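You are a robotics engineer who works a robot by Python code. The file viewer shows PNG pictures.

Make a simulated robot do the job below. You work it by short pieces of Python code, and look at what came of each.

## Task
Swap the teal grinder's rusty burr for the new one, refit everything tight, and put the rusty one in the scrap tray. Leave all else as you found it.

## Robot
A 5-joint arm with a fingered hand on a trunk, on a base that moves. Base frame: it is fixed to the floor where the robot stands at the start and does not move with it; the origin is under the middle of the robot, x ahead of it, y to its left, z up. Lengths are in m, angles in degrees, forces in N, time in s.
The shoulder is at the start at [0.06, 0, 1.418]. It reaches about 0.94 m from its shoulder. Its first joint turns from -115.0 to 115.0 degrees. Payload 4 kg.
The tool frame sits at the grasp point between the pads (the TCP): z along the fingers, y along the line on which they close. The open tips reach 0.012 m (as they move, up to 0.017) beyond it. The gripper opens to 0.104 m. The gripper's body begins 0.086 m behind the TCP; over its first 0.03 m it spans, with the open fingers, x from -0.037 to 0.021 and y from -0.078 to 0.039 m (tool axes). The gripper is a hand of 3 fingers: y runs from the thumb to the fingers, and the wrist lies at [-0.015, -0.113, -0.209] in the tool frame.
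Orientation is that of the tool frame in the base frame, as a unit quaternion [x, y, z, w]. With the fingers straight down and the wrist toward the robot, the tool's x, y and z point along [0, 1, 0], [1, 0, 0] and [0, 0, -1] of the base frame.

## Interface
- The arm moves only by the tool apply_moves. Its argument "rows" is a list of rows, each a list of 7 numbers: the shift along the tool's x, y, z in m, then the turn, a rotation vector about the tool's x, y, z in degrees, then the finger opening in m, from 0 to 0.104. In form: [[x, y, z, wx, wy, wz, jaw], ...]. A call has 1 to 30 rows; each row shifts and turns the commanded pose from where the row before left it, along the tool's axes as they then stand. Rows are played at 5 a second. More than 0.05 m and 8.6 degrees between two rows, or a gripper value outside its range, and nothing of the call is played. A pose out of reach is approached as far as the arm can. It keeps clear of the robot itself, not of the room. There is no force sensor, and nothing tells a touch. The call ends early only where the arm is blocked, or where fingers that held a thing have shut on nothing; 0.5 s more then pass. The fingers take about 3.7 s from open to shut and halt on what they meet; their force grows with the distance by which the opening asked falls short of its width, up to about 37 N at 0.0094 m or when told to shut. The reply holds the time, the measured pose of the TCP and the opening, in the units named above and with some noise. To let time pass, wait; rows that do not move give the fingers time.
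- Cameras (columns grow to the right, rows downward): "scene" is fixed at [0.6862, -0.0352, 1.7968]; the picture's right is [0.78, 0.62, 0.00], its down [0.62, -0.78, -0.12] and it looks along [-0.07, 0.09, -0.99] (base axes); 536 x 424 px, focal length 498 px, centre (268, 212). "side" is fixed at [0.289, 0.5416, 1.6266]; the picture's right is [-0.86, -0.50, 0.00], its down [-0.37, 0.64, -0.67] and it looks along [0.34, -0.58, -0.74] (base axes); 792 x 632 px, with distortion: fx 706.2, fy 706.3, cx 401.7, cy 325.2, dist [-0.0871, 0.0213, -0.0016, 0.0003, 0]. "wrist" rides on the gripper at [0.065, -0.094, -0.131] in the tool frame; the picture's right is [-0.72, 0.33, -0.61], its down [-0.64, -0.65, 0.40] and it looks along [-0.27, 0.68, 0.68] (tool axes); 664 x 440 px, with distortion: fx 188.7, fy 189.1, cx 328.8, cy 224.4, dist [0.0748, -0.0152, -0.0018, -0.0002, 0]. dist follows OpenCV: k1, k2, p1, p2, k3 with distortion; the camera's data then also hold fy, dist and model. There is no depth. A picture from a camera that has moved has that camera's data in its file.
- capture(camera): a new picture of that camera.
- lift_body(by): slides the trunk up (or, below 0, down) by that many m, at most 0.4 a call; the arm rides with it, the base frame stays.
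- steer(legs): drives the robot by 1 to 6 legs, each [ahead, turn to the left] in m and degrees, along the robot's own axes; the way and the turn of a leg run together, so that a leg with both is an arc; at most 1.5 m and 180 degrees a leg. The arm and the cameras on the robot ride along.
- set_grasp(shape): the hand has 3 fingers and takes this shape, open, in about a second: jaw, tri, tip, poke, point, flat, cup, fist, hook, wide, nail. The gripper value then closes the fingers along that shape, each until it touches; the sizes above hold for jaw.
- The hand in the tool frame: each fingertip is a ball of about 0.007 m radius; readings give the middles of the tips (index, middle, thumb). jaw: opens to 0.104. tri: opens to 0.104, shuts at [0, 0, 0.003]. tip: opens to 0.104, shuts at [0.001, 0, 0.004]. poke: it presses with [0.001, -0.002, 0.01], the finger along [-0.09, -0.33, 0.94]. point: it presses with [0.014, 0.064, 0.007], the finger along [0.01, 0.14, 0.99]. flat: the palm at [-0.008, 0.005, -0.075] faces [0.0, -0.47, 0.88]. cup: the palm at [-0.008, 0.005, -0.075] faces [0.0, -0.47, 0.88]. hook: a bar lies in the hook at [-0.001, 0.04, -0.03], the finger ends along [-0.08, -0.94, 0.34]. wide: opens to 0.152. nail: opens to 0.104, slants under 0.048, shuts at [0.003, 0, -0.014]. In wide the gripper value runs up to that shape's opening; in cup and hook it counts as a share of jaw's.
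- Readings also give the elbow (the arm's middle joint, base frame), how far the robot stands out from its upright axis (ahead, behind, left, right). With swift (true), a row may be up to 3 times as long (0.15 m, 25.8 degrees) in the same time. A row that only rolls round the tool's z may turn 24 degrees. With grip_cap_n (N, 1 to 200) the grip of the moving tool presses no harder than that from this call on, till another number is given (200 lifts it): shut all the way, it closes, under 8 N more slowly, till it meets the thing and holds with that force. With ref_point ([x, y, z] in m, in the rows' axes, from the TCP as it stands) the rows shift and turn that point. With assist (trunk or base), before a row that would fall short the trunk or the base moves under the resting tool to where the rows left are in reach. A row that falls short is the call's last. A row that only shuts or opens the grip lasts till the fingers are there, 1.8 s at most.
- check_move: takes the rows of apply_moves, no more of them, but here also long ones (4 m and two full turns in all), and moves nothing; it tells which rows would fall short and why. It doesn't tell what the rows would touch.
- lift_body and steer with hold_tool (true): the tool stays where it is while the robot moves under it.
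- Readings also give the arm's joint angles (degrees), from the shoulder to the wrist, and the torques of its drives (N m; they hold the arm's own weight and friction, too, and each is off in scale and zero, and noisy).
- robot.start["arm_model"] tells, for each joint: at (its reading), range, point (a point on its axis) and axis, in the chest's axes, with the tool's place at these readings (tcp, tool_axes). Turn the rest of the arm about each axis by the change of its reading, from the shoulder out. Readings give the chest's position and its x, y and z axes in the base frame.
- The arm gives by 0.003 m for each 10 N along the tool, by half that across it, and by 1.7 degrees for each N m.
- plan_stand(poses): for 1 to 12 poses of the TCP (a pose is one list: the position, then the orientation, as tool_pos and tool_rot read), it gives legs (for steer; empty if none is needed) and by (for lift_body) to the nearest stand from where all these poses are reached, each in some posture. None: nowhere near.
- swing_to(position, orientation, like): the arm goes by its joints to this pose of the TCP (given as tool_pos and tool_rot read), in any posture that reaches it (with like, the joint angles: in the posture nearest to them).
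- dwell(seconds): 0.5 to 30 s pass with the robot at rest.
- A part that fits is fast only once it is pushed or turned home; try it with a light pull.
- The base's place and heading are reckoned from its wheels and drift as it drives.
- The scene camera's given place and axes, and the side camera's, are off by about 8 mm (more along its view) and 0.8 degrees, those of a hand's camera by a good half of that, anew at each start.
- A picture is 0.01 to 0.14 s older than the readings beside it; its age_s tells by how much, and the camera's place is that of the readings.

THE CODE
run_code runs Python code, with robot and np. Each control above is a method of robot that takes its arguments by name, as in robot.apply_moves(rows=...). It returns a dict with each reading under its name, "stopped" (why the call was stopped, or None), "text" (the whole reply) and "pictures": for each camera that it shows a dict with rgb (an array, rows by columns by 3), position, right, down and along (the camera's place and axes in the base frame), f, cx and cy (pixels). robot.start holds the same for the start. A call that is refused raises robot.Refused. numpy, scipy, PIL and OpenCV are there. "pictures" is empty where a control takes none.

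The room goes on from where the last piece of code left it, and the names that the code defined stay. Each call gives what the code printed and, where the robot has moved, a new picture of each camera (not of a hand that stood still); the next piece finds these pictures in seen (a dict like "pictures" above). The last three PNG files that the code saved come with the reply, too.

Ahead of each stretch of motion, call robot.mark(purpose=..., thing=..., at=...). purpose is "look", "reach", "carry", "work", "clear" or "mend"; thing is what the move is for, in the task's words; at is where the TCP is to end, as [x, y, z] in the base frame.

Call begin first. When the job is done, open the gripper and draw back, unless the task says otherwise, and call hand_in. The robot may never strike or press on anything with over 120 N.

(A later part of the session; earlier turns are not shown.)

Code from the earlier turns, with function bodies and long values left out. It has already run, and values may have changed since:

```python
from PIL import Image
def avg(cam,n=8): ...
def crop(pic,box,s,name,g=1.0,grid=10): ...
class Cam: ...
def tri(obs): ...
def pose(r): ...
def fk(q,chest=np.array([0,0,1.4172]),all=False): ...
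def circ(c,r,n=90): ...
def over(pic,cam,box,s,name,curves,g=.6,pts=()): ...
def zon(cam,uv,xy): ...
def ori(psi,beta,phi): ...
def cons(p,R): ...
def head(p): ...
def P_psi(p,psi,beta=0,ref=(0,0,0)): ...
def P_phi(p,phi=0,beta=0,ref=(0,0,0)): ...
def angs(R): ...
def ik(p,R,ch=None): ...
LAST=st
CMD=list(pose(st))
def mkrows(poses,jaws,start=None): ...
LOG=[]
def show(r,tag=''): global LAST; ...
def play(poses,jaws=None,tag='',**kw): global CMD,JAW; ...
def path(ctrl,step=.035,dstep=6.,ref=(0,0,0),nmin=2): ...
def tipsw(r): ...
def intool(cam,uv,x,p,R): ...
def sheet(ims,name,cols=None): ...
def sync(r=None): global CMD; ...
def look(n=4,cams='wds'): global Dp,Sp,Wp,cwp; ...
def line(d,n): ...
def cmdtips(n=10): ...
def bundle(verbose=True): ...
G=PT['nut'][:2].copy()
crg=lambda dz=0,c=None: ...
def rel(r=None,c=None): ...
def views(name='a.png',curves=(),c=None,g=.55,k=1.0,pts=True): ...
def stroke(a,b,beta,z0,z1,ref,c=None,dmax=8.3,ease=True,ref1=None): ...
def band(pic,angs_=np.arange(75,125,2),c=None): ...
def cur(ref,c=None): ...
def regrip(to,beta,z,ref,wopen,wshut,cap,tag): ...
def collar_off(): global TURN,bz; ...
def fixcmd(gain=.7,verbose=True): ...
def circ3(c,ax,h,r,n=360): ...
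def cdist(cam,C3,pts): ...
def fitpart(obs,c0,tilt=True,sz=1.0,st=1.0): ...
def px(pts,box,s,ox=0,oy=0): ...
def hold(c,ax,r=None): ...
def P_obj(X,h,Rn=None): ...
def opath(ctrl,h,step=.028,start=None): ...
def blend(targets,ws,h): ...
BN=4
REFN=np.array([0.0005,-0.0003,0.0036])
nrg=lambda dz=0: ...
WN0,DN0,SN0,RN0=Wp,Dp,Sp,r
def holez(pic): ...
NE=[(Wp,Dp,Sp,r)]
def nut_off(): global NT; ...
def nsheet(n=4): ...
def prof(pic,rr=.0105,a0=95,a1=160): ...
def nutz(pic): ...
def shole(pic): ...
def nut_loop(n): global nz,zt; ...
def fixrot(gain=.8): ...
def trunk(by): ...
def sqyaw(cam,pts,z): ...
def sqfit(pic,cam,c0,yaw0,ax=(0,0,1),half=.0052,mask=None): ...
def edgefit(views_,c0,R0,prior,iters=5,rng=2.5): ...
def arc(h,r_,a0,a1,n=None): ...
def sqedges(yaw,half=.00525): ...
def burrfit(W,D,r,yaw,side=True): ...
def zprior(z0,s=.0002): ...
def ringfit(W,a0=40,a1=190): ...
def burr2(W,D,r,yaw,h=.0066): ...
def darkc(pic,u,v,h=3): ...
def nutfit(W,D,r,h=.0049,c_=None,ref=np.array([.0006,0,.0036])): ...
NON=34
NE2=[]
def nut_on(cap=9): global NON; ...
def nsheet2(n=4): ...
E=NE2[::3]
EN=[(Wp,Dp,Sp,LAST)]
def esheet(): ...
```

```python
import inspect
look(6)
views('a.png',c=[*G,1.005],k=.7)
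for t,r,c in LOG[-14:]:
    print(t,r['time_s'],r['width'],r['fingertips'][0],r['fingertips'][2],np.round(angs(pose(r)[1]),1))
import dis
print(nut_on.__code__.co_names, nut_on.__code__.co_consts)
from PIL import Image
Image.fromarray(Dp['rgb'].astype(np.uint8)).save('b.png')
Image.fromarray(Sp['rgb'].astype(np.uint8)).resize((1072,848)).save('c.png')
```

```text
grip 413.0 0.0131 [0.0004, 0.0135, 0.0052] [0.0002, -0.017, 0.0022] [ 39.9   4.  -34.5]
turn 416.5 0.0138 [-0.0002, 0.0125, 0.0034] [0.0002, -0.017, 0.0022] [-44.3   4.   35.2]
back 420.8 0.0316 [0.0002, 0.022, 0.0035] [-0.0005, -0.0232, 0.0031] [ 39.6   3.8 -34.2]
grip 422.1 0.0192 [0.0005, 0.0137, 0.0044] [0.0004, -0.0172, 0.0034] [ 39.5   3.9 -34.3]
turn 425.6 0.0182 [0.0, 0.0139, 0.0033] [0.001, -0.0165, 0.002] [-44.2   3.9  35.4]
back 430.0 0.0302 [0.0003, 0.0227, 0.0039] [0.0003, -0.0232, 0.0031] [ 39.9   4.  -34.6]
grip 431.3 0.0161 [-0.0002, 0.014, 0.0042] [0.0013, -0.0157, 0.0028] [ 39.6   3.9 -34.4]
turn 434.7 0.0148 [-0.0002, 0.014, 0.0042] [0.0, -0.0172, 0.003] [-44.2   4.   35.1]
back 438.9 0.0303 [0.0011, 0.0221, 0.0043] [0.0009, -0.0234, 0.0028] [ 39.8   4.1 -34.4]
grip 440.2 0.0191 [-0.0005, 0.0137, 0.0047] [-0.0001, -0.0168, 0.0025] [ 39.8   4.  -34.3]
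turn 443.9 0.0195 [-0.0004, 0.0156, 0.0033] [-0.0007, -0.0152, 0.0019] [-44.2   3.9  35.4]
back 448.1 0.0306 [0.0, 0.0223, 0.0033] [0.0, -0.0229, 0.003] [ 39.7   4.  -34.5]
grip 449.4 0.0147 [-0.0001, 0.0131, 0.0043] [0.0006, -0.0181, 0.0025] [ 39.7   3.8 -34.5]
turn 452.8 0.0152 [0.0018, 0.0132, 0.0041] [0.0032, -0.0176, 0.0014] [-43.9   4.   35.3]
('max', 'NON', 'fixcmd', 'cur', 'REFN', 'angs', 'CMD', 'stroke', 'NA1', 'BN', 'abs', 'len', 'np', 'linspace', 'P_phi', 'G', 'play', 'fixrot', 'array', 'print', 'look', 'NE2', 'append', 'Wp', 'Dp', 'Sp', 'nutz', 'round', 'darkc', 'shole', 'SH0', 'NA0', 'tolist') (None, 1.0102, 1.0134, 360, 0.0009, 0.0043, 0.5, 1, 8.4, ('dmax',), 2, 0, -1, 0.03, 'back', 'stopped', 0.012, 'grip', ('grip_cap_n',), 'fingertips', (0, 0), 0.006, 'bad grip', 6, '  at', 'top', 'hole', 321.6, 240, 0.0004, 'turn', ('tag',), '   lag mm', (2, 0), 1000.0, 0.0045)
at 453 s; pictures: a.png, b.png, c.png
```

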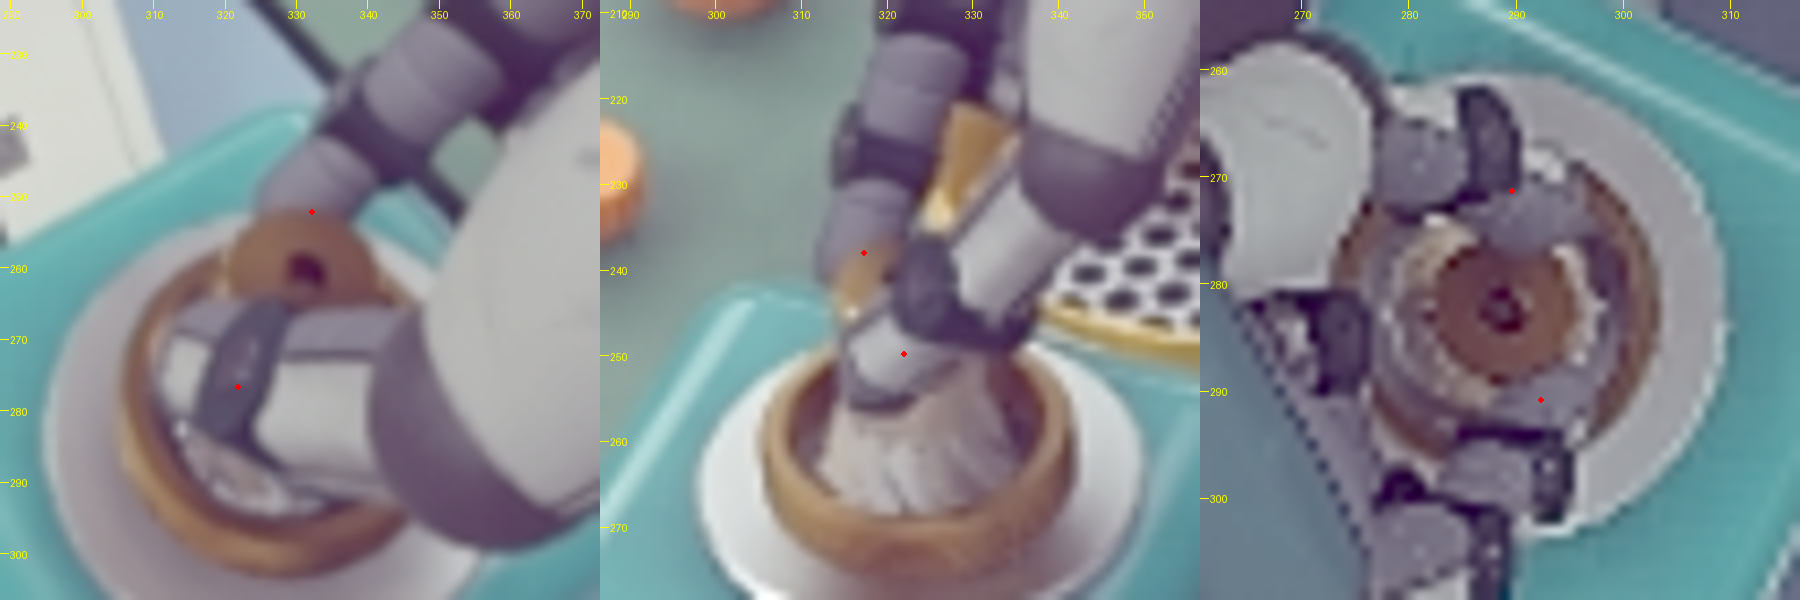

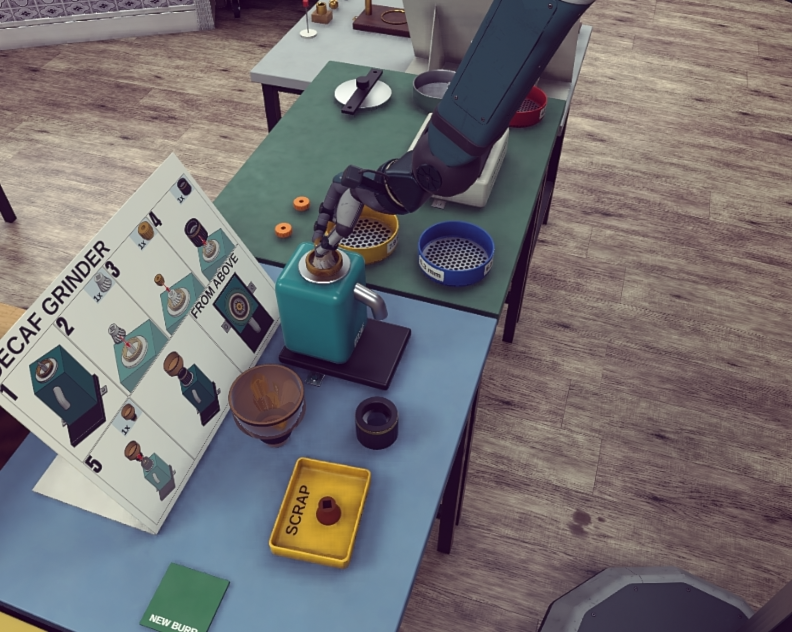

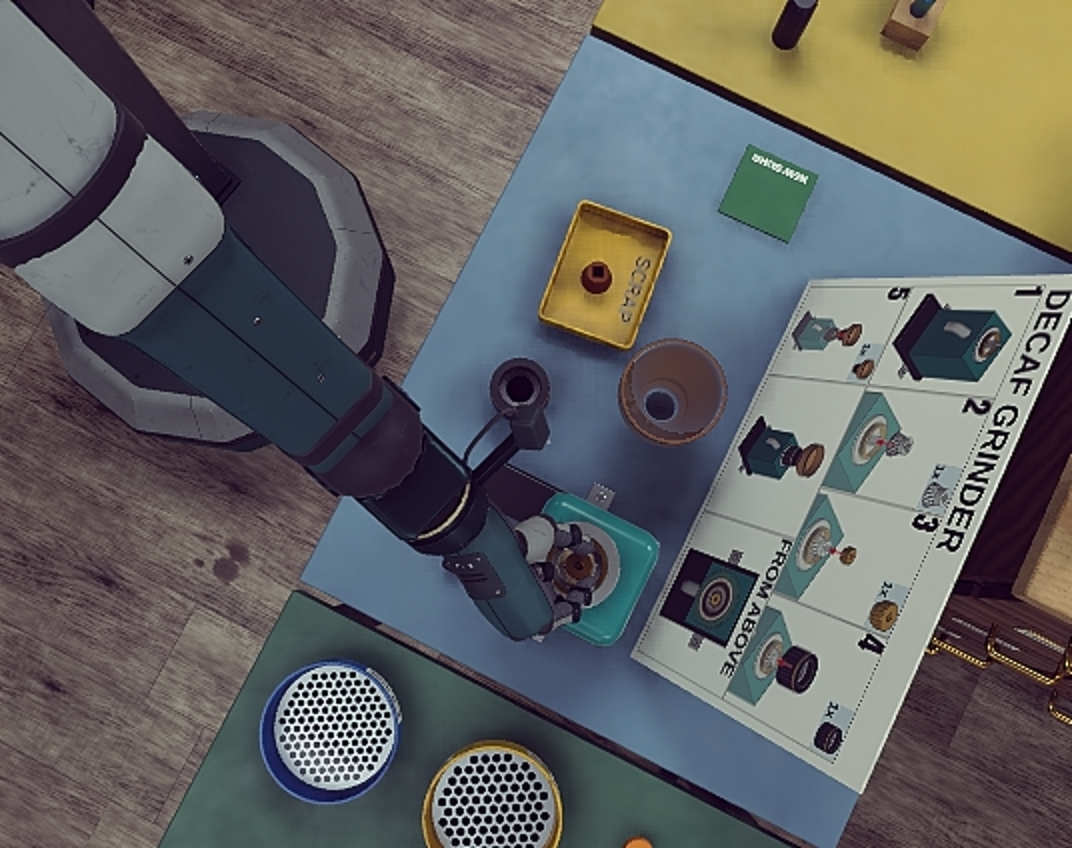

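```python
for i,(t,r,c) in enumerate(LOG):
    print(i,t,r['time_s'],r['width'],r['fingertips'][0],r['fingertips'][2],np.round(angs(pose(r)[1]),1),r['tool_pos'],[r['joint torques'][i] for i in (0,1,3,5,6)])
```

```text
0.09]
120 lift nut 300.1 0.0163 [0.0007, 0.0153, 0.0042] [0.0006, -0.0148, 0.0032] [-1.  -2.2 -0.1] [0.5534, 0.0066, 0.8295] [0.37, -18.65, -2.73, -0.55, -0.1]
121 carry nut 303.2 0.017 [0.0, 0.0158, 0.0042] [-0.0002, -0.0154, 0.0021] [-2.8 -2.1  0.2] [0.728, -0.0133, 1.0213] [0.46, -21.58, -6.63, -0.7, -0.13]
122 nut on 304.8 0.017 [0.0, 0.0158, 0.0042] [-0.0002, -0.0154, 0.0021] [-3.5 -5.9  0.9] [0.7252, -0.0126, 1.0116] [0.52, -21.26, -6.69, -0.95, -0.08]
123 start nut 306.8 0.0171 [0.0005, 0.0151, 0.0039] [-0.0002, -0.0154, 0.0021] [-37.1  -2.2  30.5] [0.7258, -0.0149, 1.0097] [1.92, -19.28, -4.97, -0.55, -0.19]
124 back 311.3 0.0314 [0.0006, 0.0218, 0.0041] [0.0, -0.0231, 0.003] [ 39.9   4.1 -34.6] [0.7258, -0.0117, 1.0121] [0.7, -20.94, -6.0, -0.5, -0.06]
125 grip 312.6 0.0194 [0.0006, 0.0142, 0.0027] [-0.0003, -0.0163, 0.0023] [ 39.9   4.1 -34.6] [0.7262, -0.0111, 1.0128] [0.26, -21.31, -5.53, -0.65, -0.09]
126 turn 316.1 0.0189 [0.0006, 0.0142, 0.0027] [-0.0003, -0.0163, 0.0023] [-44.1   4.1  35.1] [0.7265, -0.0149, 1.013] [0.77, -19.41, -4.81, -0.34, -0.1]
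127 back 320.3 0.0325 [0.0001, 0.0214, 0.0034] [0.0001, -0.0223, 0.0032] [ 39.8   3.8 -34.6] [0.726, -0.012, 1.0127] [0.32, -20.77, -5.64, -0.57, -0.1]
128 grip 321.8 0.018 [0.0001, 0.0149, 0.0043] [-0.0001, -0.0175, 0.002] [ 39.7   3.8 -34.6] [0.726, -0.0102, 1.0114] [1.48, -20.23, -4.69, -0.24, -0.14]
129 turn 325.3 0.0176 [0.0013, 0.0133, 0.0048] [0.0006, -0.0167, 0.0032] [-44.3   4.2  35.1] [0.7265, -0.0154, 1.0116] [0.3, -20.08, -4.78, -0.56, -0.16]
130 back 329.6 0.0317 [-0.0004, 0.0213, 0.0041] [-0.001, -0.0233, 0.0029] [ 39.7   4.1 -34.4] [0.7273, -0.0107, 1.0129] [0.79, -20.41, -5.86, -0.53, -0.15]
131 grip 330.9 0.019 [0.0007, 0.0143, 0.0041] [0.0002, -0.0172, 0.0028] [ 39.7   4.1 -34.4] [0.7279, -0.0121, 1.0119] [-0.27, -21.23, -5.44, -0.62, -0.06]
132 turn 334.3 0.0199 [0.0005, 0.0141, 0.0033] [-0.0011, -0.0165, 0.0018] [-44.    4.1  35.2] [0.7266, -0.0149, 1.0112] [1.2, -20.35, -4.98, -0.72, -0.12]
133 back 338.5 0.0284 [0.0006, 0.0225, 0.0044] [0.0004, -0.0232, 0.0035] [ 39.9   4.3 -34.6] [0.7266, -0.0114, 1.0109] [0.46, -21.35, -5.85, -0.61, 0.0]
134 grip 339.8 0.016 [0.0009, 0.0139, 0.0039] [0.0002, -0.0168, 0.0035] [ 39.9   4.3 -34.6] [0.7277, -0.0119, 1.0109] [0.45, -20.78, -4.78, -0.4, -0.1]
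135 turn 343.2 0.0169 [-0.0001, 0.0136, 0.0031] [0.0002, -0.0168, 0.0035] [-44.2   4.   35.4] [0.7257, -0.0146, 1.0097] [-0.44, -19.69, -4.2, -0.19, -0.16]
136 back 347.3 0.0312 [0.0002, 0.0219, 0.0041] [-0.0001, -0.0233, 0.0036] [ 39.7   4.2 -34.3] [0.7255, -0.0116, 1.012] [0.73, -20.8, -5.92, -0.64, -0.14]
137 grip 348.8 0.0157 [-0.0001, 0.0148, 0.0044] [0.0008, -0.0163, 0.0028] [ 39.6   4.1 -34.2] [0.7278, -0.0114, 1.0116] [1.02, -19.83, -4.39, -0.1, -0.11]
138 turn 352.2 0.0162 [0.0, 0.0136, 0.0035] [-0.0001, -0.0156, 0.0031] [-44.1   3.9  35.3] [0.7256, -0.0144, 1.0118] [-0.33, -20.81, -4.8, -0.4, -0.15]
139 back 356.4 0.0312 [-0.0001, 0.022, 0.0033] [-0.0001, -0.0229, 0.0024] [ 39.8   4.1 -34.5] [0.7265, -0.0122, 1.0123] [0.89, -20.58, -5.67, -0.6, -0.11]
140 grip 357.7 0.0157 [0.0, 0.0156, 0.0033] [0.0008, -0.0153, 0.0031] [ 39.8   4.1 -34.4] [0.7259, -0.0116, 1.0119] [-0.47, -21.66, -6.18, -0.85, -0.06]
141 turn 361.1 0.0151 [0.0, 0.0156, 0.0033] [0.0011, -0.0154, 0.0026] [-44.2   4.   35.4] [0.7249, -0.0145, 1.0112] [0.93, -21.18, -6.36, -1.12, -0.04]
142 back 365.3 0.0301 [0.0002, 0.0223, 0.0042] [-0.0006, -0.0237, 0.0026] [ 40.    4.1 -34.5] [0.7271, -0.0105, 1.0115] [0.46, -20.85, -5.58, -0.62, -0.02]
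143 grip 366.6 0.0187 [-0.0002, 0.0134, 0.0037] [0.0005, -0.0168, 0.0037] [ 39.9   3.9 -34.5] [0.7274, -0.0108, 1.0111] [-0.19, -21.45, -5.6, -0.6, -0.07]
144 turn 370.0 0.019 [0.0006, 0.0147, 0.0032] [-0.0006, -0.0157, 0.0027] [-44.4   4.   35.4] [0.7265, -0.0143, 1.0111] [0.01, -19.65, -4.14, -0.23, -0.17]
145 back 374.2 0.0295 [-0.0001, 0.0221, 0.004] [-0.0005, -0.023, 0.0029] [ 39.6   4.  -34.5] [0.726, -0.0103, 1.0098] [0.75, -20.77, -5.91, -0.5, -0.07]
146 grip 376.0 0.017 [0.0004, 0.0159, 0.0043] [0.0013, -0.0168, 0.0026] [ 39.5   3.9 -34.3] [0.726, -0.0108, 1.0095] [0.94, -22.37, -5.99, -0.81, -0.16]
147 turn 379.5 0.0153 [0.0006, 0.0146, 0.0043] [0.0002, -0.0167, 0.0028] [-44.1   3.8  35.3] [0.7255, -0.0151, 1.0103] [2.2, -20.95, -5.12, -0.75, -0.15]
148 back 383.8 0.0287 [0.0, 0.0232, 0.0039] [0.0002, -0.0225, 0.003] [ 39.7   3.9 -34.7] [0.7286, -0.011, 1.0103] [0.71, -20.63, -5.93, -0.52, -0.07]
149 grip 385.1 0.0185 [0.0012, 0.0141, 0.0042] [-0.0001, -0.017, 0.0032] [ 39.6   3.9 -34.4] [0.7291, -0.0112, 1.01] [0.31, -20.5, -5.33, -0.49, -0.1]
150 turn 388.5 0.0172 [0.0012, 0.0141, 0.0042] [-0.0001, -0.017, 0.0032] [-44.1   3.9  35.3] [0.7272, -0.0148, 1.0095] [-0.46, -21.41, -5.58, -0.72, -0.1]
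151 back 392.8 0.032 [0.0006, 0.0223, 0.0045] [-0.0004, -0.0232, 0.0028] [ 39.8   4.  -34.3] [0.7268, -0.0105, 1.0116] [0.71, -20.63, -5.96, -0.51, -0.06]
152 grip 394.8 0.0199 [0.0008, 0.0145, 0.0031] [-0.0005, -0.0174, 0.003] [ 39.8   4.  -34.3] [0.7268, -0.0105, 1.0118] [0.34, -19.76, -5.63, -0.35, -0.1]
153 turn 398.3 0.0194 [-0.0004, 0.0149, 0.0035] [-0.0005, -0.0174, 0.003] [-44.1   3.9  35.3] [0.7261, -0.0139, 1.0094] [0.52, -20.84, -6.32, -0.87, -0.11]
154 back 402.5 0.0292 [-0.0001, 0.0226, 0.0042] [0.0001, -0.0229, 0.0036] [ 39.9   4.  -34.6] [0.7271, -0.0121, 1.0105] [0.62, -20.78, -5.96, -0.71, -0.14]
155 grip 403.8 0.0186 [-0.0002, 0.014, 0.004] [0.0001, -0.0176, 0.0022] [ 39.8   4.  -34.5] [0.7275, -0.0106, 1.0085] [0.74, -20.06, -4.89, -0.26, -0.1]
156 turn 407.3 0.0177 [0.0005, 0.0142, 0.0046] [0.0004, -0.0173, 0.003] [-44.3   4.1  35.2] [0.7246, -0.0159, 1.0075] [0.3, -19.65, -4.53, -0.19, -0.19]
157 back 411.5 0.0305 [0.0003, 0.0217, 0.0039] [0.0004, -0.0229, 0.0036] [ 39.9   4.  -34.5] [0.7269, -0.011, 1.0087] [0.43, -20.98, -5.85, -0.66, -0.05]
158 grip 413.0 0.0131 [0.0004, 0.0135, 0.0052] [0.0002, -0.017, 0.0022] [ 39.9   4.  -34.5] [0.7276, -0.0103, 1.0082] [1.15, -20.22, -4.64, -0.22, -0.12]
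159 turn 416.5 0.0138 [-0.0002, 0.0125, 0.0034] [0.0002, -0.017, 0.0022] [-44.3   4.   35.2] [0.7267, -0.0155, 1.0097] [0.44, -19.72, -5.32, -0.44, -0.16]
160 back 420.8 0.0316 [0.0002, 0.022, 0.0035] [-0.0005, -0.0232, 0.0031] [ 39.6   3.8 -34.2] [0.7271, -0.012, 1.0107] [0.66, -20.85, -5.99, -0.51, -0.05]
161 grip 422.1 0.0192 [0.0005, 0.0137, 0.0044] [0.0004, -0.0172, 0.0034] [ 39.5   3.9 -34.3] [0.7277, -0.0112, 1.0107] [0.25, -20.63, -5.05, -0.47, -0.09]
162 turn 425.6 0.0182 [0.0, 0.0139, 0.0033] [0.001, -0.0165, 0.002] [-44.2   3.9  35.4] [0.7262, -0.0155, 1.0089] [0.35, -19.72, -5.31, -0.48, -0.16]
163 back 430.0 0.0302 [0.0003, 0.0227, 0.0039] [0.0003, -0.0232, 0.0031] [ 39.9   4.  -34.6] [0.7271, -0.0114, 1.0101] [0.84, -21.23, -5.84, -0.6, -0.14]
164 grip 431.3 0.0161 [-0.0002, 0.014, 0.0042] [0.0013, -0.0157, 0.0028] [ 39.6   3.9 -34.4] [0.7274, -0.0118, 1.0098] [-0.03, -21.35, -5.4, -0.66, -0.08]
165 turn 434.7 0.0148 [-0.0002, 0.014, 0.0042] [0.0, -0.0172, 0.003] [-44.2   4.   35.1] [0.7276, -0.0161, 1.0087] [0.11, -21.55, -6.38, -1.25, 0.02]
166 back 438.9 0.0303 [0.0011, 0.0221, 0.0043] [0.0009, -0.0234, 0.0028] [ 39.8   4.1 -34.4] [0.7269, -0.011, 1.01] [0.53, -20.62, -5.81, -0.69, -0.13]
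167 grip 440.2 0.0191 [-0.0005, 0.0137, 0.0047] [-0.0001, -0.0168, 0.0025] [ 39.8   4.  -34.3] [0.7268, -0.0115, 1.0098] [-0.77, -22.04, -6.0, -0.91, -0.04]
168 turn 443.9 0.0195 [-0.0004, 0.0156, 0.0033] [-0.0007, -0.0152, 0.0019] [-44.2   3.9  35.4] [0.7258, -0.0154, 1.0076] [0.65, -19.02, -4.4, -0.09, -0.18]
169 back 448.1 0.0306 [0.0, 0.0223, 0.0033] [0.0, -0.0229, 0.003] [ 39.7   4.  -34.5] [0.7277, -0.0104, 1.0077] [0.7, -21.39, -5.73, -0.65, -0.13]
170 grip 449.4 0.0147 [-0.0001, 0.0131, 0.0043] [0.0006, -0.0181, 0.0025] [ 39.7   3.8 -34.5] [0.7284, -0.0118, 1.008] [0.34, -20.59, -4.91, -0.39, -0.07]
171 turn 452.8 0.0152 [0.0018, 0.0132, 0.0041] [0.0032, -0.0176, 0.0014] [-43.9   4.   35.3] [0.7281, -0.0136, 1.0079] [2.83, -19.53, -3.43, 0.21, -0.26]
at 453 s; pictures: none, as the robot has not moved
```

```python
for i,(t,r,c) in enumerate(LOG[:58]):
    print(i,t,r['width'],np.round(np.array(r['fingertips'][0])*1e3).astype(int),np.round(np.array(r['fingertips'][2])*1e3).astype(int),np.round(angs(pose(r)[1])).astype(int),r['tool_pos'],[r['joint torques'][i] for i in (0,1,3,5,6)])
nsheet2(5)
```

```text
0 hover hopper 0.1035 [ 6 58  4] [  0 -59   3] [-3  0  0] [0.7269, -0.0174, 1.1194] [0.32, -20.6, -6.7, -0.6, -0.07]
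1 wide 0.1504 [  6  83 -14] [  0 -83 -14] [-3  0  0] [0.7267, -0.0174, 1.1197] [0.57, -20.73, -6.86, -0.57, -0.11]
2 down 0.1223 [ 6 62 -1] [  0 -64  -2] [-3  0  0] [0.7285, -0.0136, 1.0919] [0.56, -21.4, -6.4, -0.57, -0.12]
3 grip 0.0878 [ 6 48  3] [ -1 -55   2] [-3  0  0] [0.7275, -0.0146, 1.093] [0.52, -20.22, -7.11, -0.61, -0.11]
4 pull 0.0886 [ 6 48  3] [ -1 -55   2] [-3  0  0] [0.7277, -0.0147, 1.0979] [0.49, -21.86, -7.65, -0.76, -0.09]
5 lift 0.0886 [ 6 48  3] [ -1 -55   2] [-3  0  0] [0.7291, -0.0137, 1.142] [0.18, -20.93, -7.41, -0.54, -0.08]
6 carry hopper 0.0886 [ 6 48  4] [ -1 -55   2] [13  0  0] [0.7016, 0.1643, 0.8944] [0.18, -22.18, -6.39, -0.75, -0.09]
7 touch 0.0886 [ 6 48  4] [  0 -56   3] [13  0  0] [0.7043, 0.1662, 0.8933] [0.66, -19.4, -5.18, -0.2, -0.14]
8 open 0.1203 [ 7 66 -1] [  0 -66  -2] [13  0  0] [0.7033, 0.1649, 0.8912] [0.59, -21.76, -5.91, -0.55, -0.1]
9 hover collar 0.1058 [ 6 58  3] [  0 -60   2] [-49  15  30] [0.7247, -0.016, 1.0378] [0.93, -21.13, -5.68, -0.63, -0.19]
10 tip 0.098 [ 0 58  3] [  0 -61   3] [-49  15  30] [0.7246, -0.0164, 1.0379] [0.53, -20.9, -6.11, -0.51, -0.16]
11 down 0.0717 [ 0 39  5] [  0 -41   4] [-49  15  30] [0.7271, -0.015, 1.0025] [1.06, -18.68, -5.01, 0.03, -0.21]
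12 grip 0.0507 [ 3 32  4] [  2 -36   4] [-49  15  30] [0.7266, -0.0162, 1.0014] [4.01, -20.7, -6.45, -0.72, -0.17]
13 turn 0.0507 [ 1 31  4] [ -2 -36   3] [-16  15   6] [0.73, -0.0155, 1.0035] [0.9, -21.29, -7.02, -0.12, -0.16]
14 turn 0.0491 [ 0 32  4] [  1 -36   3] [ 47  15 -31] [0.7292, -0.0097, 1.0039] [-4.17, -21.44, -5.86, -0.13, -0.04]
15 collar back 0.0733 [ 0 44  4] [  0 -43   3] [-46  15  26] [0.7269, -0.0128, 1.0061] [0.69, -21.51, -5.86, -0.56, -0.14]
16 collar grip 0.0496 [ 1 33  4] [  0 -34   2] [-46  15  26] [0.7261, -0.0151, 1.0047] [1.7, -21.57, -5.87, -0.39, -0.12]
17 collar turn 0.0496 [ 0 32  4] [  0 -36   4] [ 49  14 -34] [0.7262, -0.009, 1.0055] [-3.88, -22.13, -6.77, -0.46, -0.17]
18 collar back 0.071 [ 0 41  4] [  0 -43   3] [-46  15  27] [0.7266, -0.0148, 1.0065] [0.3, -21.78, -6.36, -0.4, -0.18]
19 collar grip 0.0516 [ 1 33  4] [  0 -35   3] [-46  15  26] [0.7272, -0.0156, 1.0053] [1.41, -21.48, -5.89, -0.55, -0.16]
20 collar turn 0.0491 [-2 30  5] [  2 -36   2] [ 49  15 -34] [0.7274, -0.0096, 1.0069] [-2.46, -20.54, -4.95, 0.32, -0.11]
21 collar back 0.0729 [ 0 42  4] [  0 -43   3] [-46  15  27] [0.7279, -0.0152, 1.0068] [0.92, -21.37, -5.74, -0.56, -0.18]
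22 collar grip 0.0498 [ 2 32  3] [  0 -35   3] [-46  15  26] [0.726, -0.0156, 1.005] [1.5, -22.4, -6.52, -0.59, -0.05]
23 collar turn 0.0496 [ 0 32  4] [  0 -36   2] [ 49  15 -34] [0.7286, -0.011, 1.0065] [-4.02, -21.55, -4.8, 0.02, -0.07]
24 collar back 0.0708 [ 0 42  4] [  0 -43   3] [-47  15  26] [0.726, -0.0163, 1.0056] [0.46, -21.06, -6.36, -0.42, -0.17]
25 collar grip 0.0513 [ 0 32  4] [  0 -36   4] [-46  15  26] [0.7263, -0.0166, 1.0053] [2.79, -21.61, -5.59, -0.32, -0.16]
26 collar turn 0.0489 [-2 32  4] [  1 -35   3] [ 49  15 -34] [0.7277, -0.0118, 1.0058] [-1.85, -21.88, -5.79, -0.08, -0.19]
27 collar back 0.0725 [ 1 41  4] [  0 -42   3] [-47  15  26] [0.7263, -0.0162, 1.0072] [0.83, -22.01, -6.12, -0.54, -0.15]
28 collar grip 0.0516 [ 2 33  4] [ -1 -34   3] [-46  15  26] [0.7267, -0.0167, 1.0072] [2.47, -21.36, -5.89, -0.46, -0.13]
29 collar turn 0.0489 [ 0 33  5] [  0 -35   3] [ 48  15 -34] [0.7274, -0.0118, 1.0094] [-3.59, -20.32, -3.86, 0.52, -0.03]
30 collar back 0.0721 [ 1 42  4] [  0 -43   3] [-47  15  26] [0.7274, -0.0173, 1.0087] [0.74, -21.95, -6.09, -0.58, -0.15]
31 collar grip 0.0494 [ 2 32  4] [  0 -36   3] [-46  15  26] [0.7263, -0.0172, 1.0067] [2.34, -21.93, -6.28, -0.53, -0.08]
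32 collar turn 0.0494 [ 0 32  4] [  1 -35   3] [ 48  15 -34] [0.7287, -0.0113, 1.0087] [-3.39, -20.84, -4.68, 0.17, -0.11]
33 collar back 0.0706 [ 0 42  4] [  0 -43   3] [-47  15  27] [0.727, -0.015, 1.007] [0.76, -20.68, -5.86, -0.45, -0.19]
34 collar grip 0.0505 [ 0 34  4] [  0 -35   3] [-46  15  26] [0.7275, -0.0155, 1.0065] [2.8, -21.13, -5.34, -0.2, -0.15]
35 collar turn 0.0489 [-2 32  4] [  1 -36   3] [ 48  14 -34] [0.7283, -0.0099, 1.0093] [-2.69, -23.26, -5.95, -0.27, -0.18]
36 collar back 0.0737 [ 0 42  4] [  0 -43   3] [-46  15  26] [0.7265, -0.0154, 1.0092] [0.65, -21.03, -6.38, -0.42, -0.19]
37 collar grip 0.0507 [ 2 33  4] [  0 -35   3] [-46  15  26] [0.727, -0.015, 1.0079] [2.25, -22.61, -6.59, -0.75, -0.09]
38 collar turn 0.0492 [ 0 32  4] [  1 -34   3] [ 49  15 -34] [0.7259, -0.008, 1.0099] [1.16, -21.55, -5.7, -0.34, -0.29]
39 lift collar 0.0498 [ 1 34  4] [ -2 -34   2] [ 42  12 -30] [0.7267, -0.0113, 1.062] [1.07, -22.88, -6.8, -0.78, -0.19]
40 carry collar 0.0493 [-1 32  4] [ -2 -35   3] [24  9 -9] [0.5851, 0.0894, 0.8486] [0.52, -21.2, -4.01, -0.64, -0.13]
41 set collar 0.0493 [-1 32  4] [ -2 -35   3] [24  9 -9] [0.5851, 0.0887, 0.8361] [0.65, -20.72, -4.52, -0.63, -0.13]
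42 seat collar 0.0493 [-1 32  4] [ -2 -35   3] [24  9 -9] [0.5856, 0.0896, 0.8342] [1.43, -20.0, -3.93, -0.31, -0.19]
43 open 0.0722 [ 1 43  4] [  0 -45   3] [24  9 -9] [0.5862, 0.0893, 0.8333] [0.45, -19.95, -3.91, -0.39, -0.11]
44 hover nut 0.0415 [ 0 27  4] [  0 -28   3] [-46   4  39] [0.7243, -0.0144, 1.0185] [0.93, -20.52, -4.97, -0.81, -0.18]
45 down 0.0305 [ 0 24  4] [  0 -25   3] [-47   4  38] [0.7259, -0.016, 1.0067] [0.6, -21.12, -5.21, -0.72, -0.17]
46 grip 0.0245 [13 12  3] [ -3 -13   1] [-47   5  38] [0.7239, -0.0154, 1.0081] [-0.36, -21.28, -6.3, -1.03, -0.15]
47 reopen 0.0317 [ 0 24  4] [ -1 -25   3] [-40   4  29] [0.7259, -0.0138, 1.0077] [0.23, -20.79, -5.71, -0.73, -0.12]
48 grip 0.0164 [ 2 14  4] [  0 -16   2] [-40   4  29] [0.7262, -0.0139, 1.0072] [0.54, -21.77, -5.44, -0.79, -0.14]
49 nut turn 0.0158 [ 1 13  5] [  2 -16   3] [ 3  4 -4] [0.729, -0.0134, 1.0084] [-0.06, -23.94, -7.36, -0.87, -0.07]
50 nut turn 0.0144 [ 0 13  4] [  2 -16   3] [ 40   4 -35] [0.7278, -0.0116, 1.0101] [-0.03, -23.63, -7.24, -1.34, -0.2]
51 nut back 0.0292 [ 0 22  4] [  0 -24   2] [-39   4  29] [0.7265, -0.0127, 1.0102] [0.66, -21.43, -5.95, -0.61, -0.17]
52 nut grip 0.0166 [ 1 14  4] [  1 -17   4] [-39   4  29] [0.7273, -0.0153, 1.0099] [0.19, -20.74, -4.86, -0.47, -0.16]
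53 nut turn 0.0174 [ 0 14  4] [  1 -17   4] [ 40   4 -35] [0.7269, -0.01, 1.0101] [0.41, -22.08, -6.05, -0.92, -0.16]
54 nut back 0.0281 [ 0 22  4] [  1 -23   3] [-40   4  29] [0.7271, -0.0148, 1.0078] [0.43, -20.43, -5.91, -0.6, -0.15]
55 nut grip 0.0165 [ 2 14  4] [  0 -17   3] [-39   4  29] [0.7272, -0.0156, 1.0072] [0.51, -21.14, -4.76, -0.43, -0.16]
56 nut turn 0.0169 [ 1 13  4] [  2 -17   4] [ 40   4 -36] [0.7279, -0.0107, 1.0099] [0.0, -21.93, -6.17, -0.9, -0.17]
57 nut back 0.0301 [ 0 21  5] [  0 -23   2] [-44   4  34] [0.7281, -0.0152, 1.0098] [0.6, -20.37, -5.73, -0.6, -0.15]
at 453 s; pictures: none, as the robot has not moved
```

```python
E=NE2[-4:]
sheet([crop(e[0],(300,235,355,290),8,None,.6) for e in E]+[crop(e[1],(302,225,342,265),11,None,.6) for e in E],'k.png',len(E))
print(len(NE2))
```

```text
16
at 453 s; pictures: k.png
```

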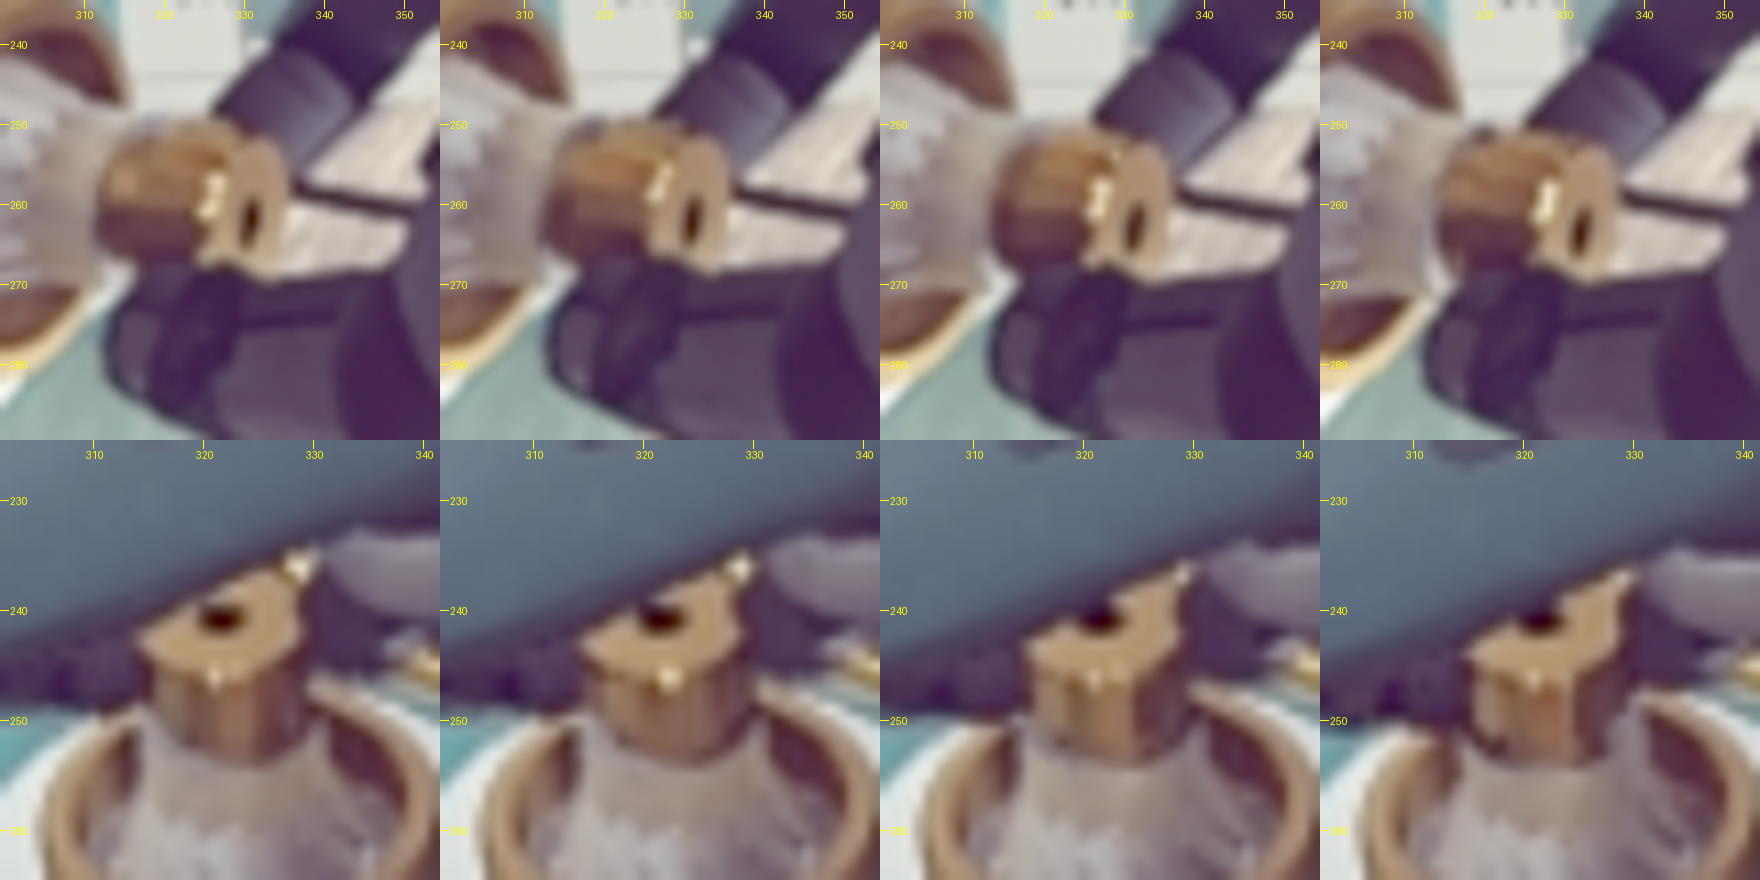

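```python
robot.mark(purpose="work",thing="nut that holds the new burr",at=[float(G[0]),float(G[1]),1.008])
fixcmd()
a,z0=cur(REFN); print(a,z0)
ps=stroke(a,30,BN,z0,1.0052,REFN,dmax=8.4)
r=play([CMD]+ps,.030,'back')
fixrot()
r=play([CMD],.010,'grip',grip_cap_n=14); print(r['fingertips']); rel()
look(8); SN=[(Wp,Dp,Sp)]
if abs(r['fingertips'][0][0])<.005:
    r=play(stroke(30,12,BN,1.0052,1.0052,REFN),tag='snug'); print(r['fingertips']); rel()
    look(8); SN.append((Wp,Dp,Sp))
E=NE2[-1:]+SN
sheet([crop(e[0],(300,235,355,290),8,None,.6) for e in E]+[crop(e[1],(302,225,342,265),11,None,.6) for e in E],'k.png',len(E))
```

```text
cmd drift mm [ 0.2 -0.1 -0.3]
-43.0 1.005295123207484
back t456.6 p [ 0.7288 -0.0117  1.009 ] ang [ 28.8   4.  -22.4] err mm [1.1 0.3 0.3] deg [ 0. -0.  0.] w 0.0305 tq [0.59, -20.92, -6.33, -0.45, -0.11] 
grip t457.9 p [ 0.7284 -0.013   1.0082] ang [ 28.7   4.  -22.2] err mm [ 0.7 -1.  -0.5] deg [ 0.1  0.2 -0.1] w 0.0153 tq [-0.75, -22.2, -7.49, -1.0, -0.06] 
[[0.0001, 0.0144, 0.0042], [-0.0098, -0.0028, -0.0532], [0.0001, -0.015, 0.0033]]
   index [0.0139 0.0055 1.0033] thumb [-0.012  -0.0083  1.0062] mid [ 0.0009 -0.0014  1.0047] rad [0.0149 0.0145]
snug t459.2 p [ 0.7284 -0.012   1.0098] ang [11.   4.1 -8.6] err mm [0.3 0.9 1. ] deg [-0.   0.1  0.2] w 0.0143 tq [1.56, -23.93, -7.63, -1.18, -0.05] 
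[[0.0001, 0.0133, 0.0032], [-0.0078, -0.0027, -0.058], [-0.0037, -0.0152, 0.0025]]
   index [0.0137 0.0032 1.0057] thumb [-0.0135 -0.0058  1.009 ] mid [ 0.0001 -0.0013  1.0073] rad [0.014  0.0147]
at 459 s; pictures: scene, wrist, side, k.png
```

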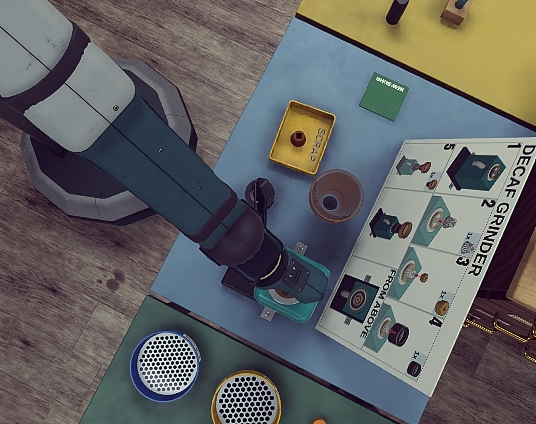

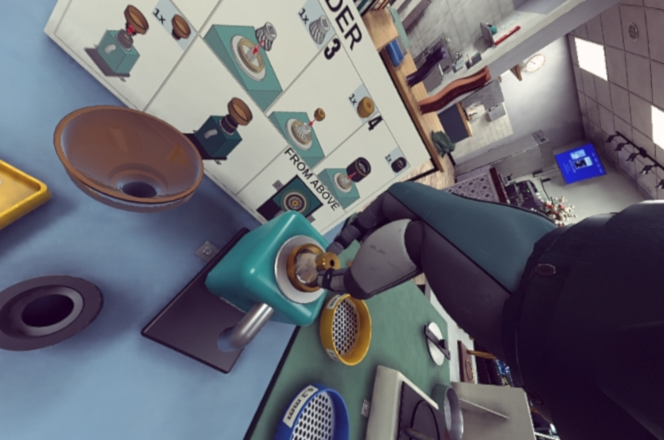

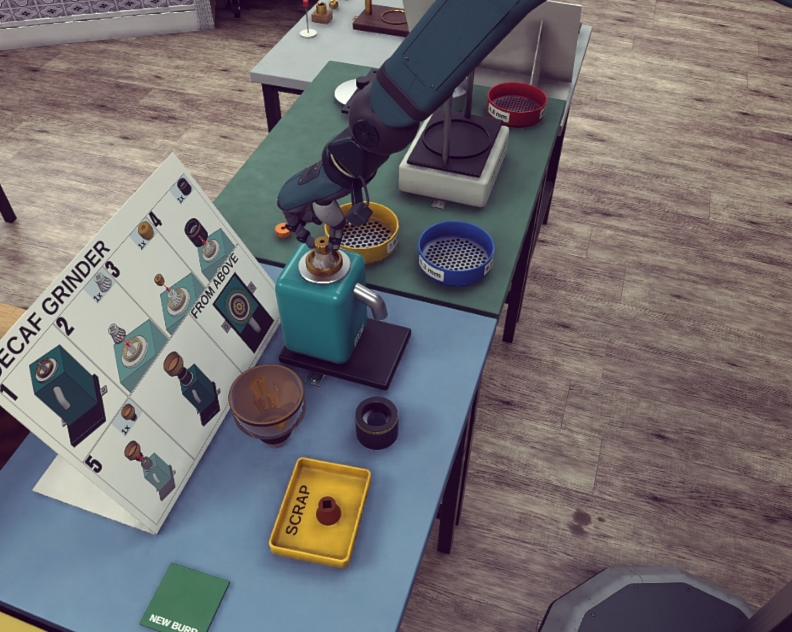

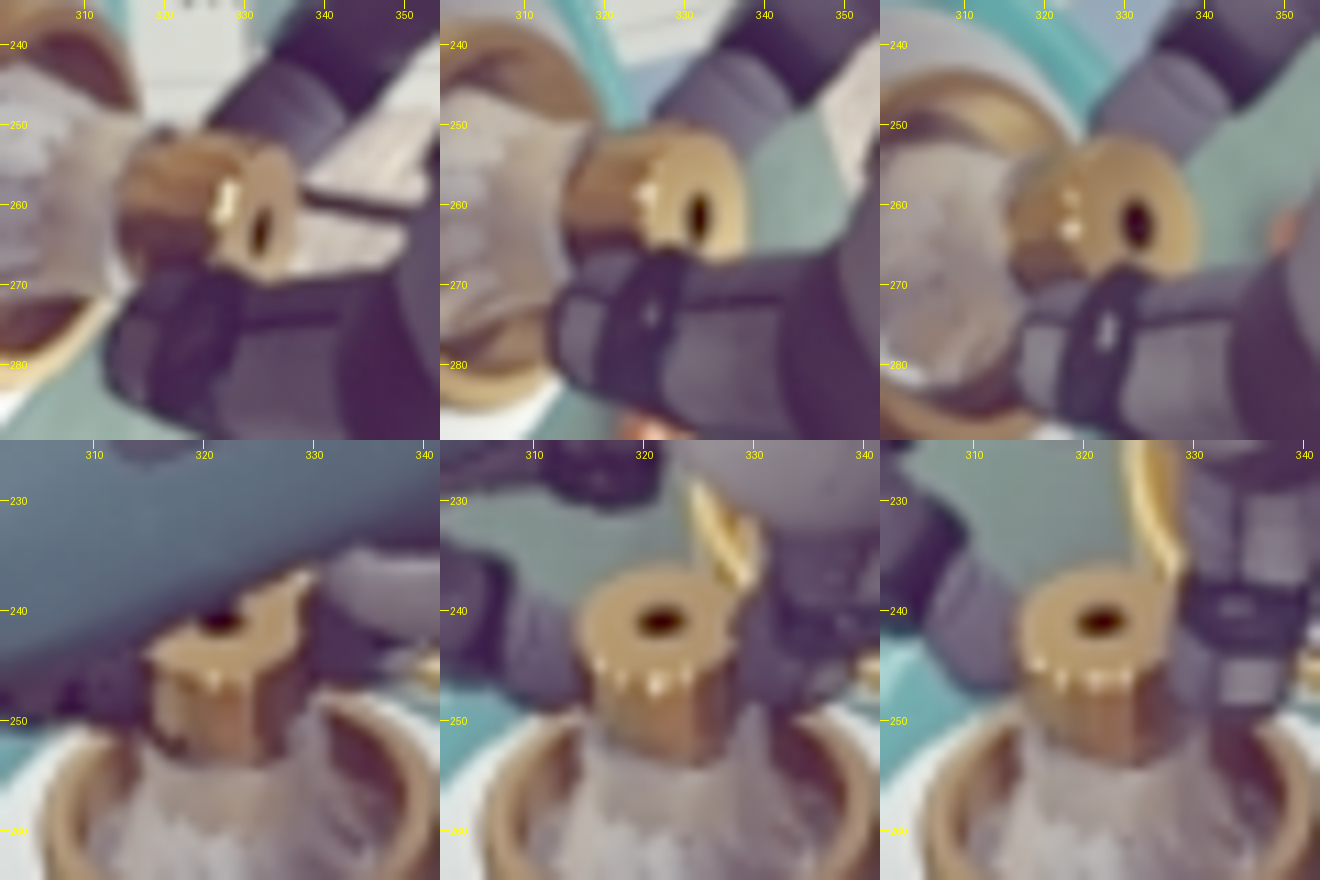

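```python
r=play(stroke(12,1,BN,1.0052,1.0048,REFN),tag='snug'); print(r['fingertips']); rel()
look(10); SN.append((Wp,Dp,Sp))
E=SN
sheet([crop(e[0],(300,235,355,290),9,None,.6) for e in E]+[crop(e[1],(309,232,334,257),20,None,.8) for e in E],'k.png',len(E))
```

```text
snug t460.8 p [ 0.7284 -0.0185  1.008 ] ang [-0.3  4.  -1.3] err mm [ 0.2 -5.  -0.4] deg [ 0.1  0.  -0.1] w 0.015 tq [-2.27, -22.06, -6.35, -0.6, 0.18] 
[[-0.0001, 0.0133, 0.0033], [-0.0078, -0.0027, -0.058], [0.0011, -0.0149, 0.0027]]
   index [ 0.0138 -0.0057  1.0038] thumb [-0.0143 -0.0043  1.0063] mid [-0.0002 -0.005   1.0051] rad [0.0149 0.0149]
at 461 s; pictures: scene, wrist, side, k.png
```

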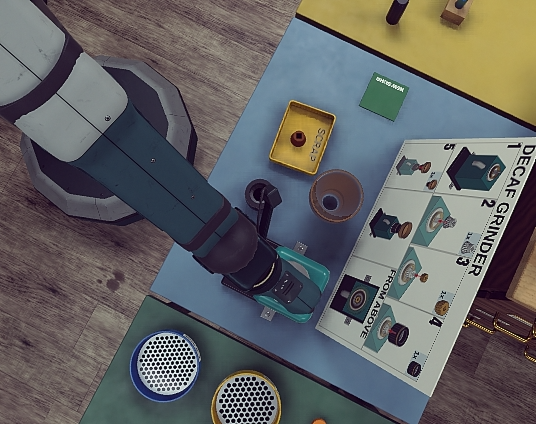

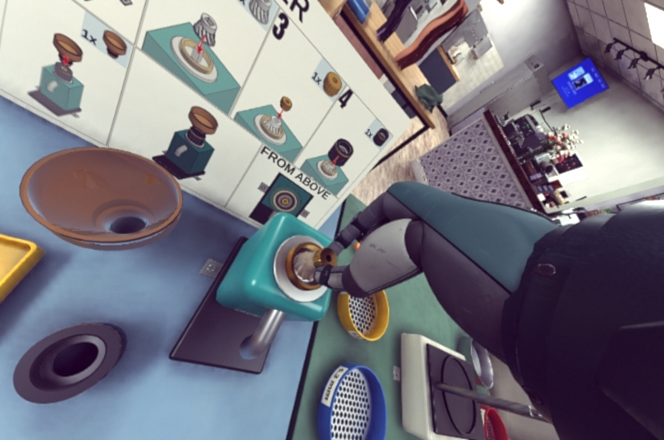

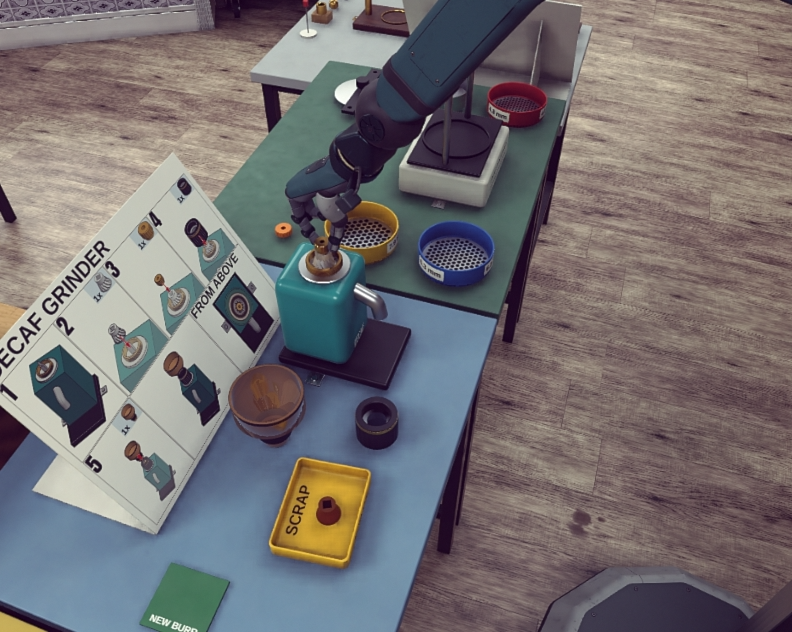

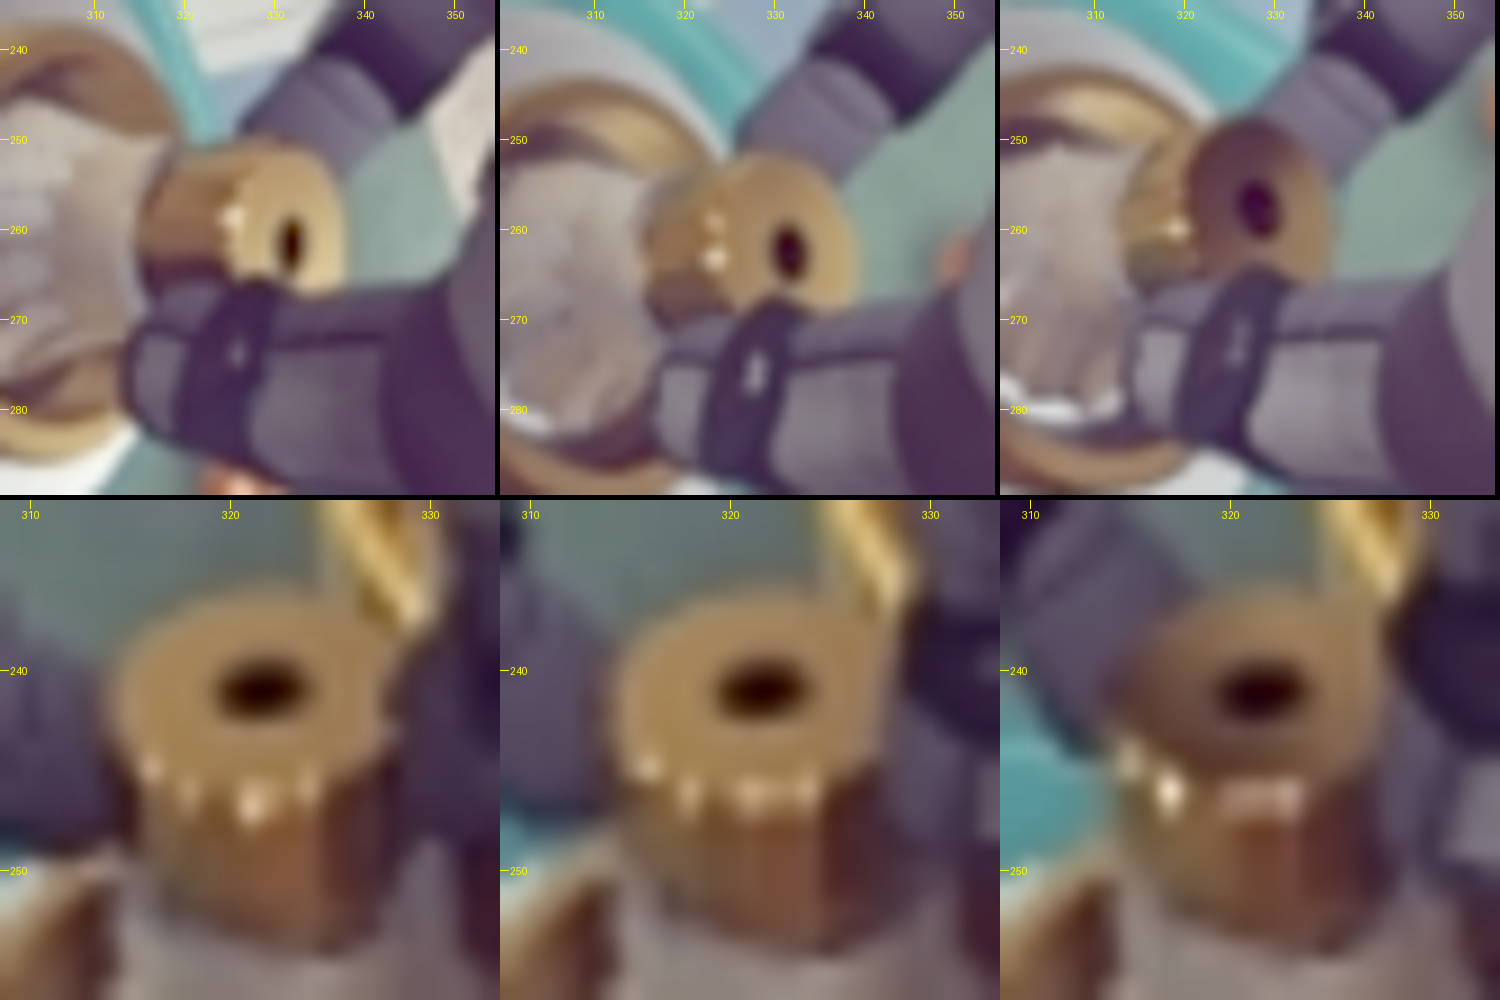

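```python
ps=stroke(1,22,BN,1.0048,1.0046,REFN,dmax=8.4)
r=play([CMD]+ps,.030,'back')
look(10); SN.append((Wp,Dp,Sp))
fixrot(); fixcmd()
E=SN
sheet([crop(e[0],(300,235,355,290),8,None,.6) for e in E]+[crop(e[1],(309,232,334,257),17.6,None,.8) for e in E],'k.png',len(E))
```

```text
back t463.6 p [ 0.7274 -0.0118  1.008 ] ang [ 20.7   4.1 -15.8] err mm [-0.6  0.6 -0.2] deg [-0.1  0.  -0.1] w 0.0304 tq [0.45, -21.32, -6.51, -0.48, -0.09] 
   cmd drift mm [-0.7  0.1  0.1]
at 464 s; pictures: scene, wrist, side, k.png
```

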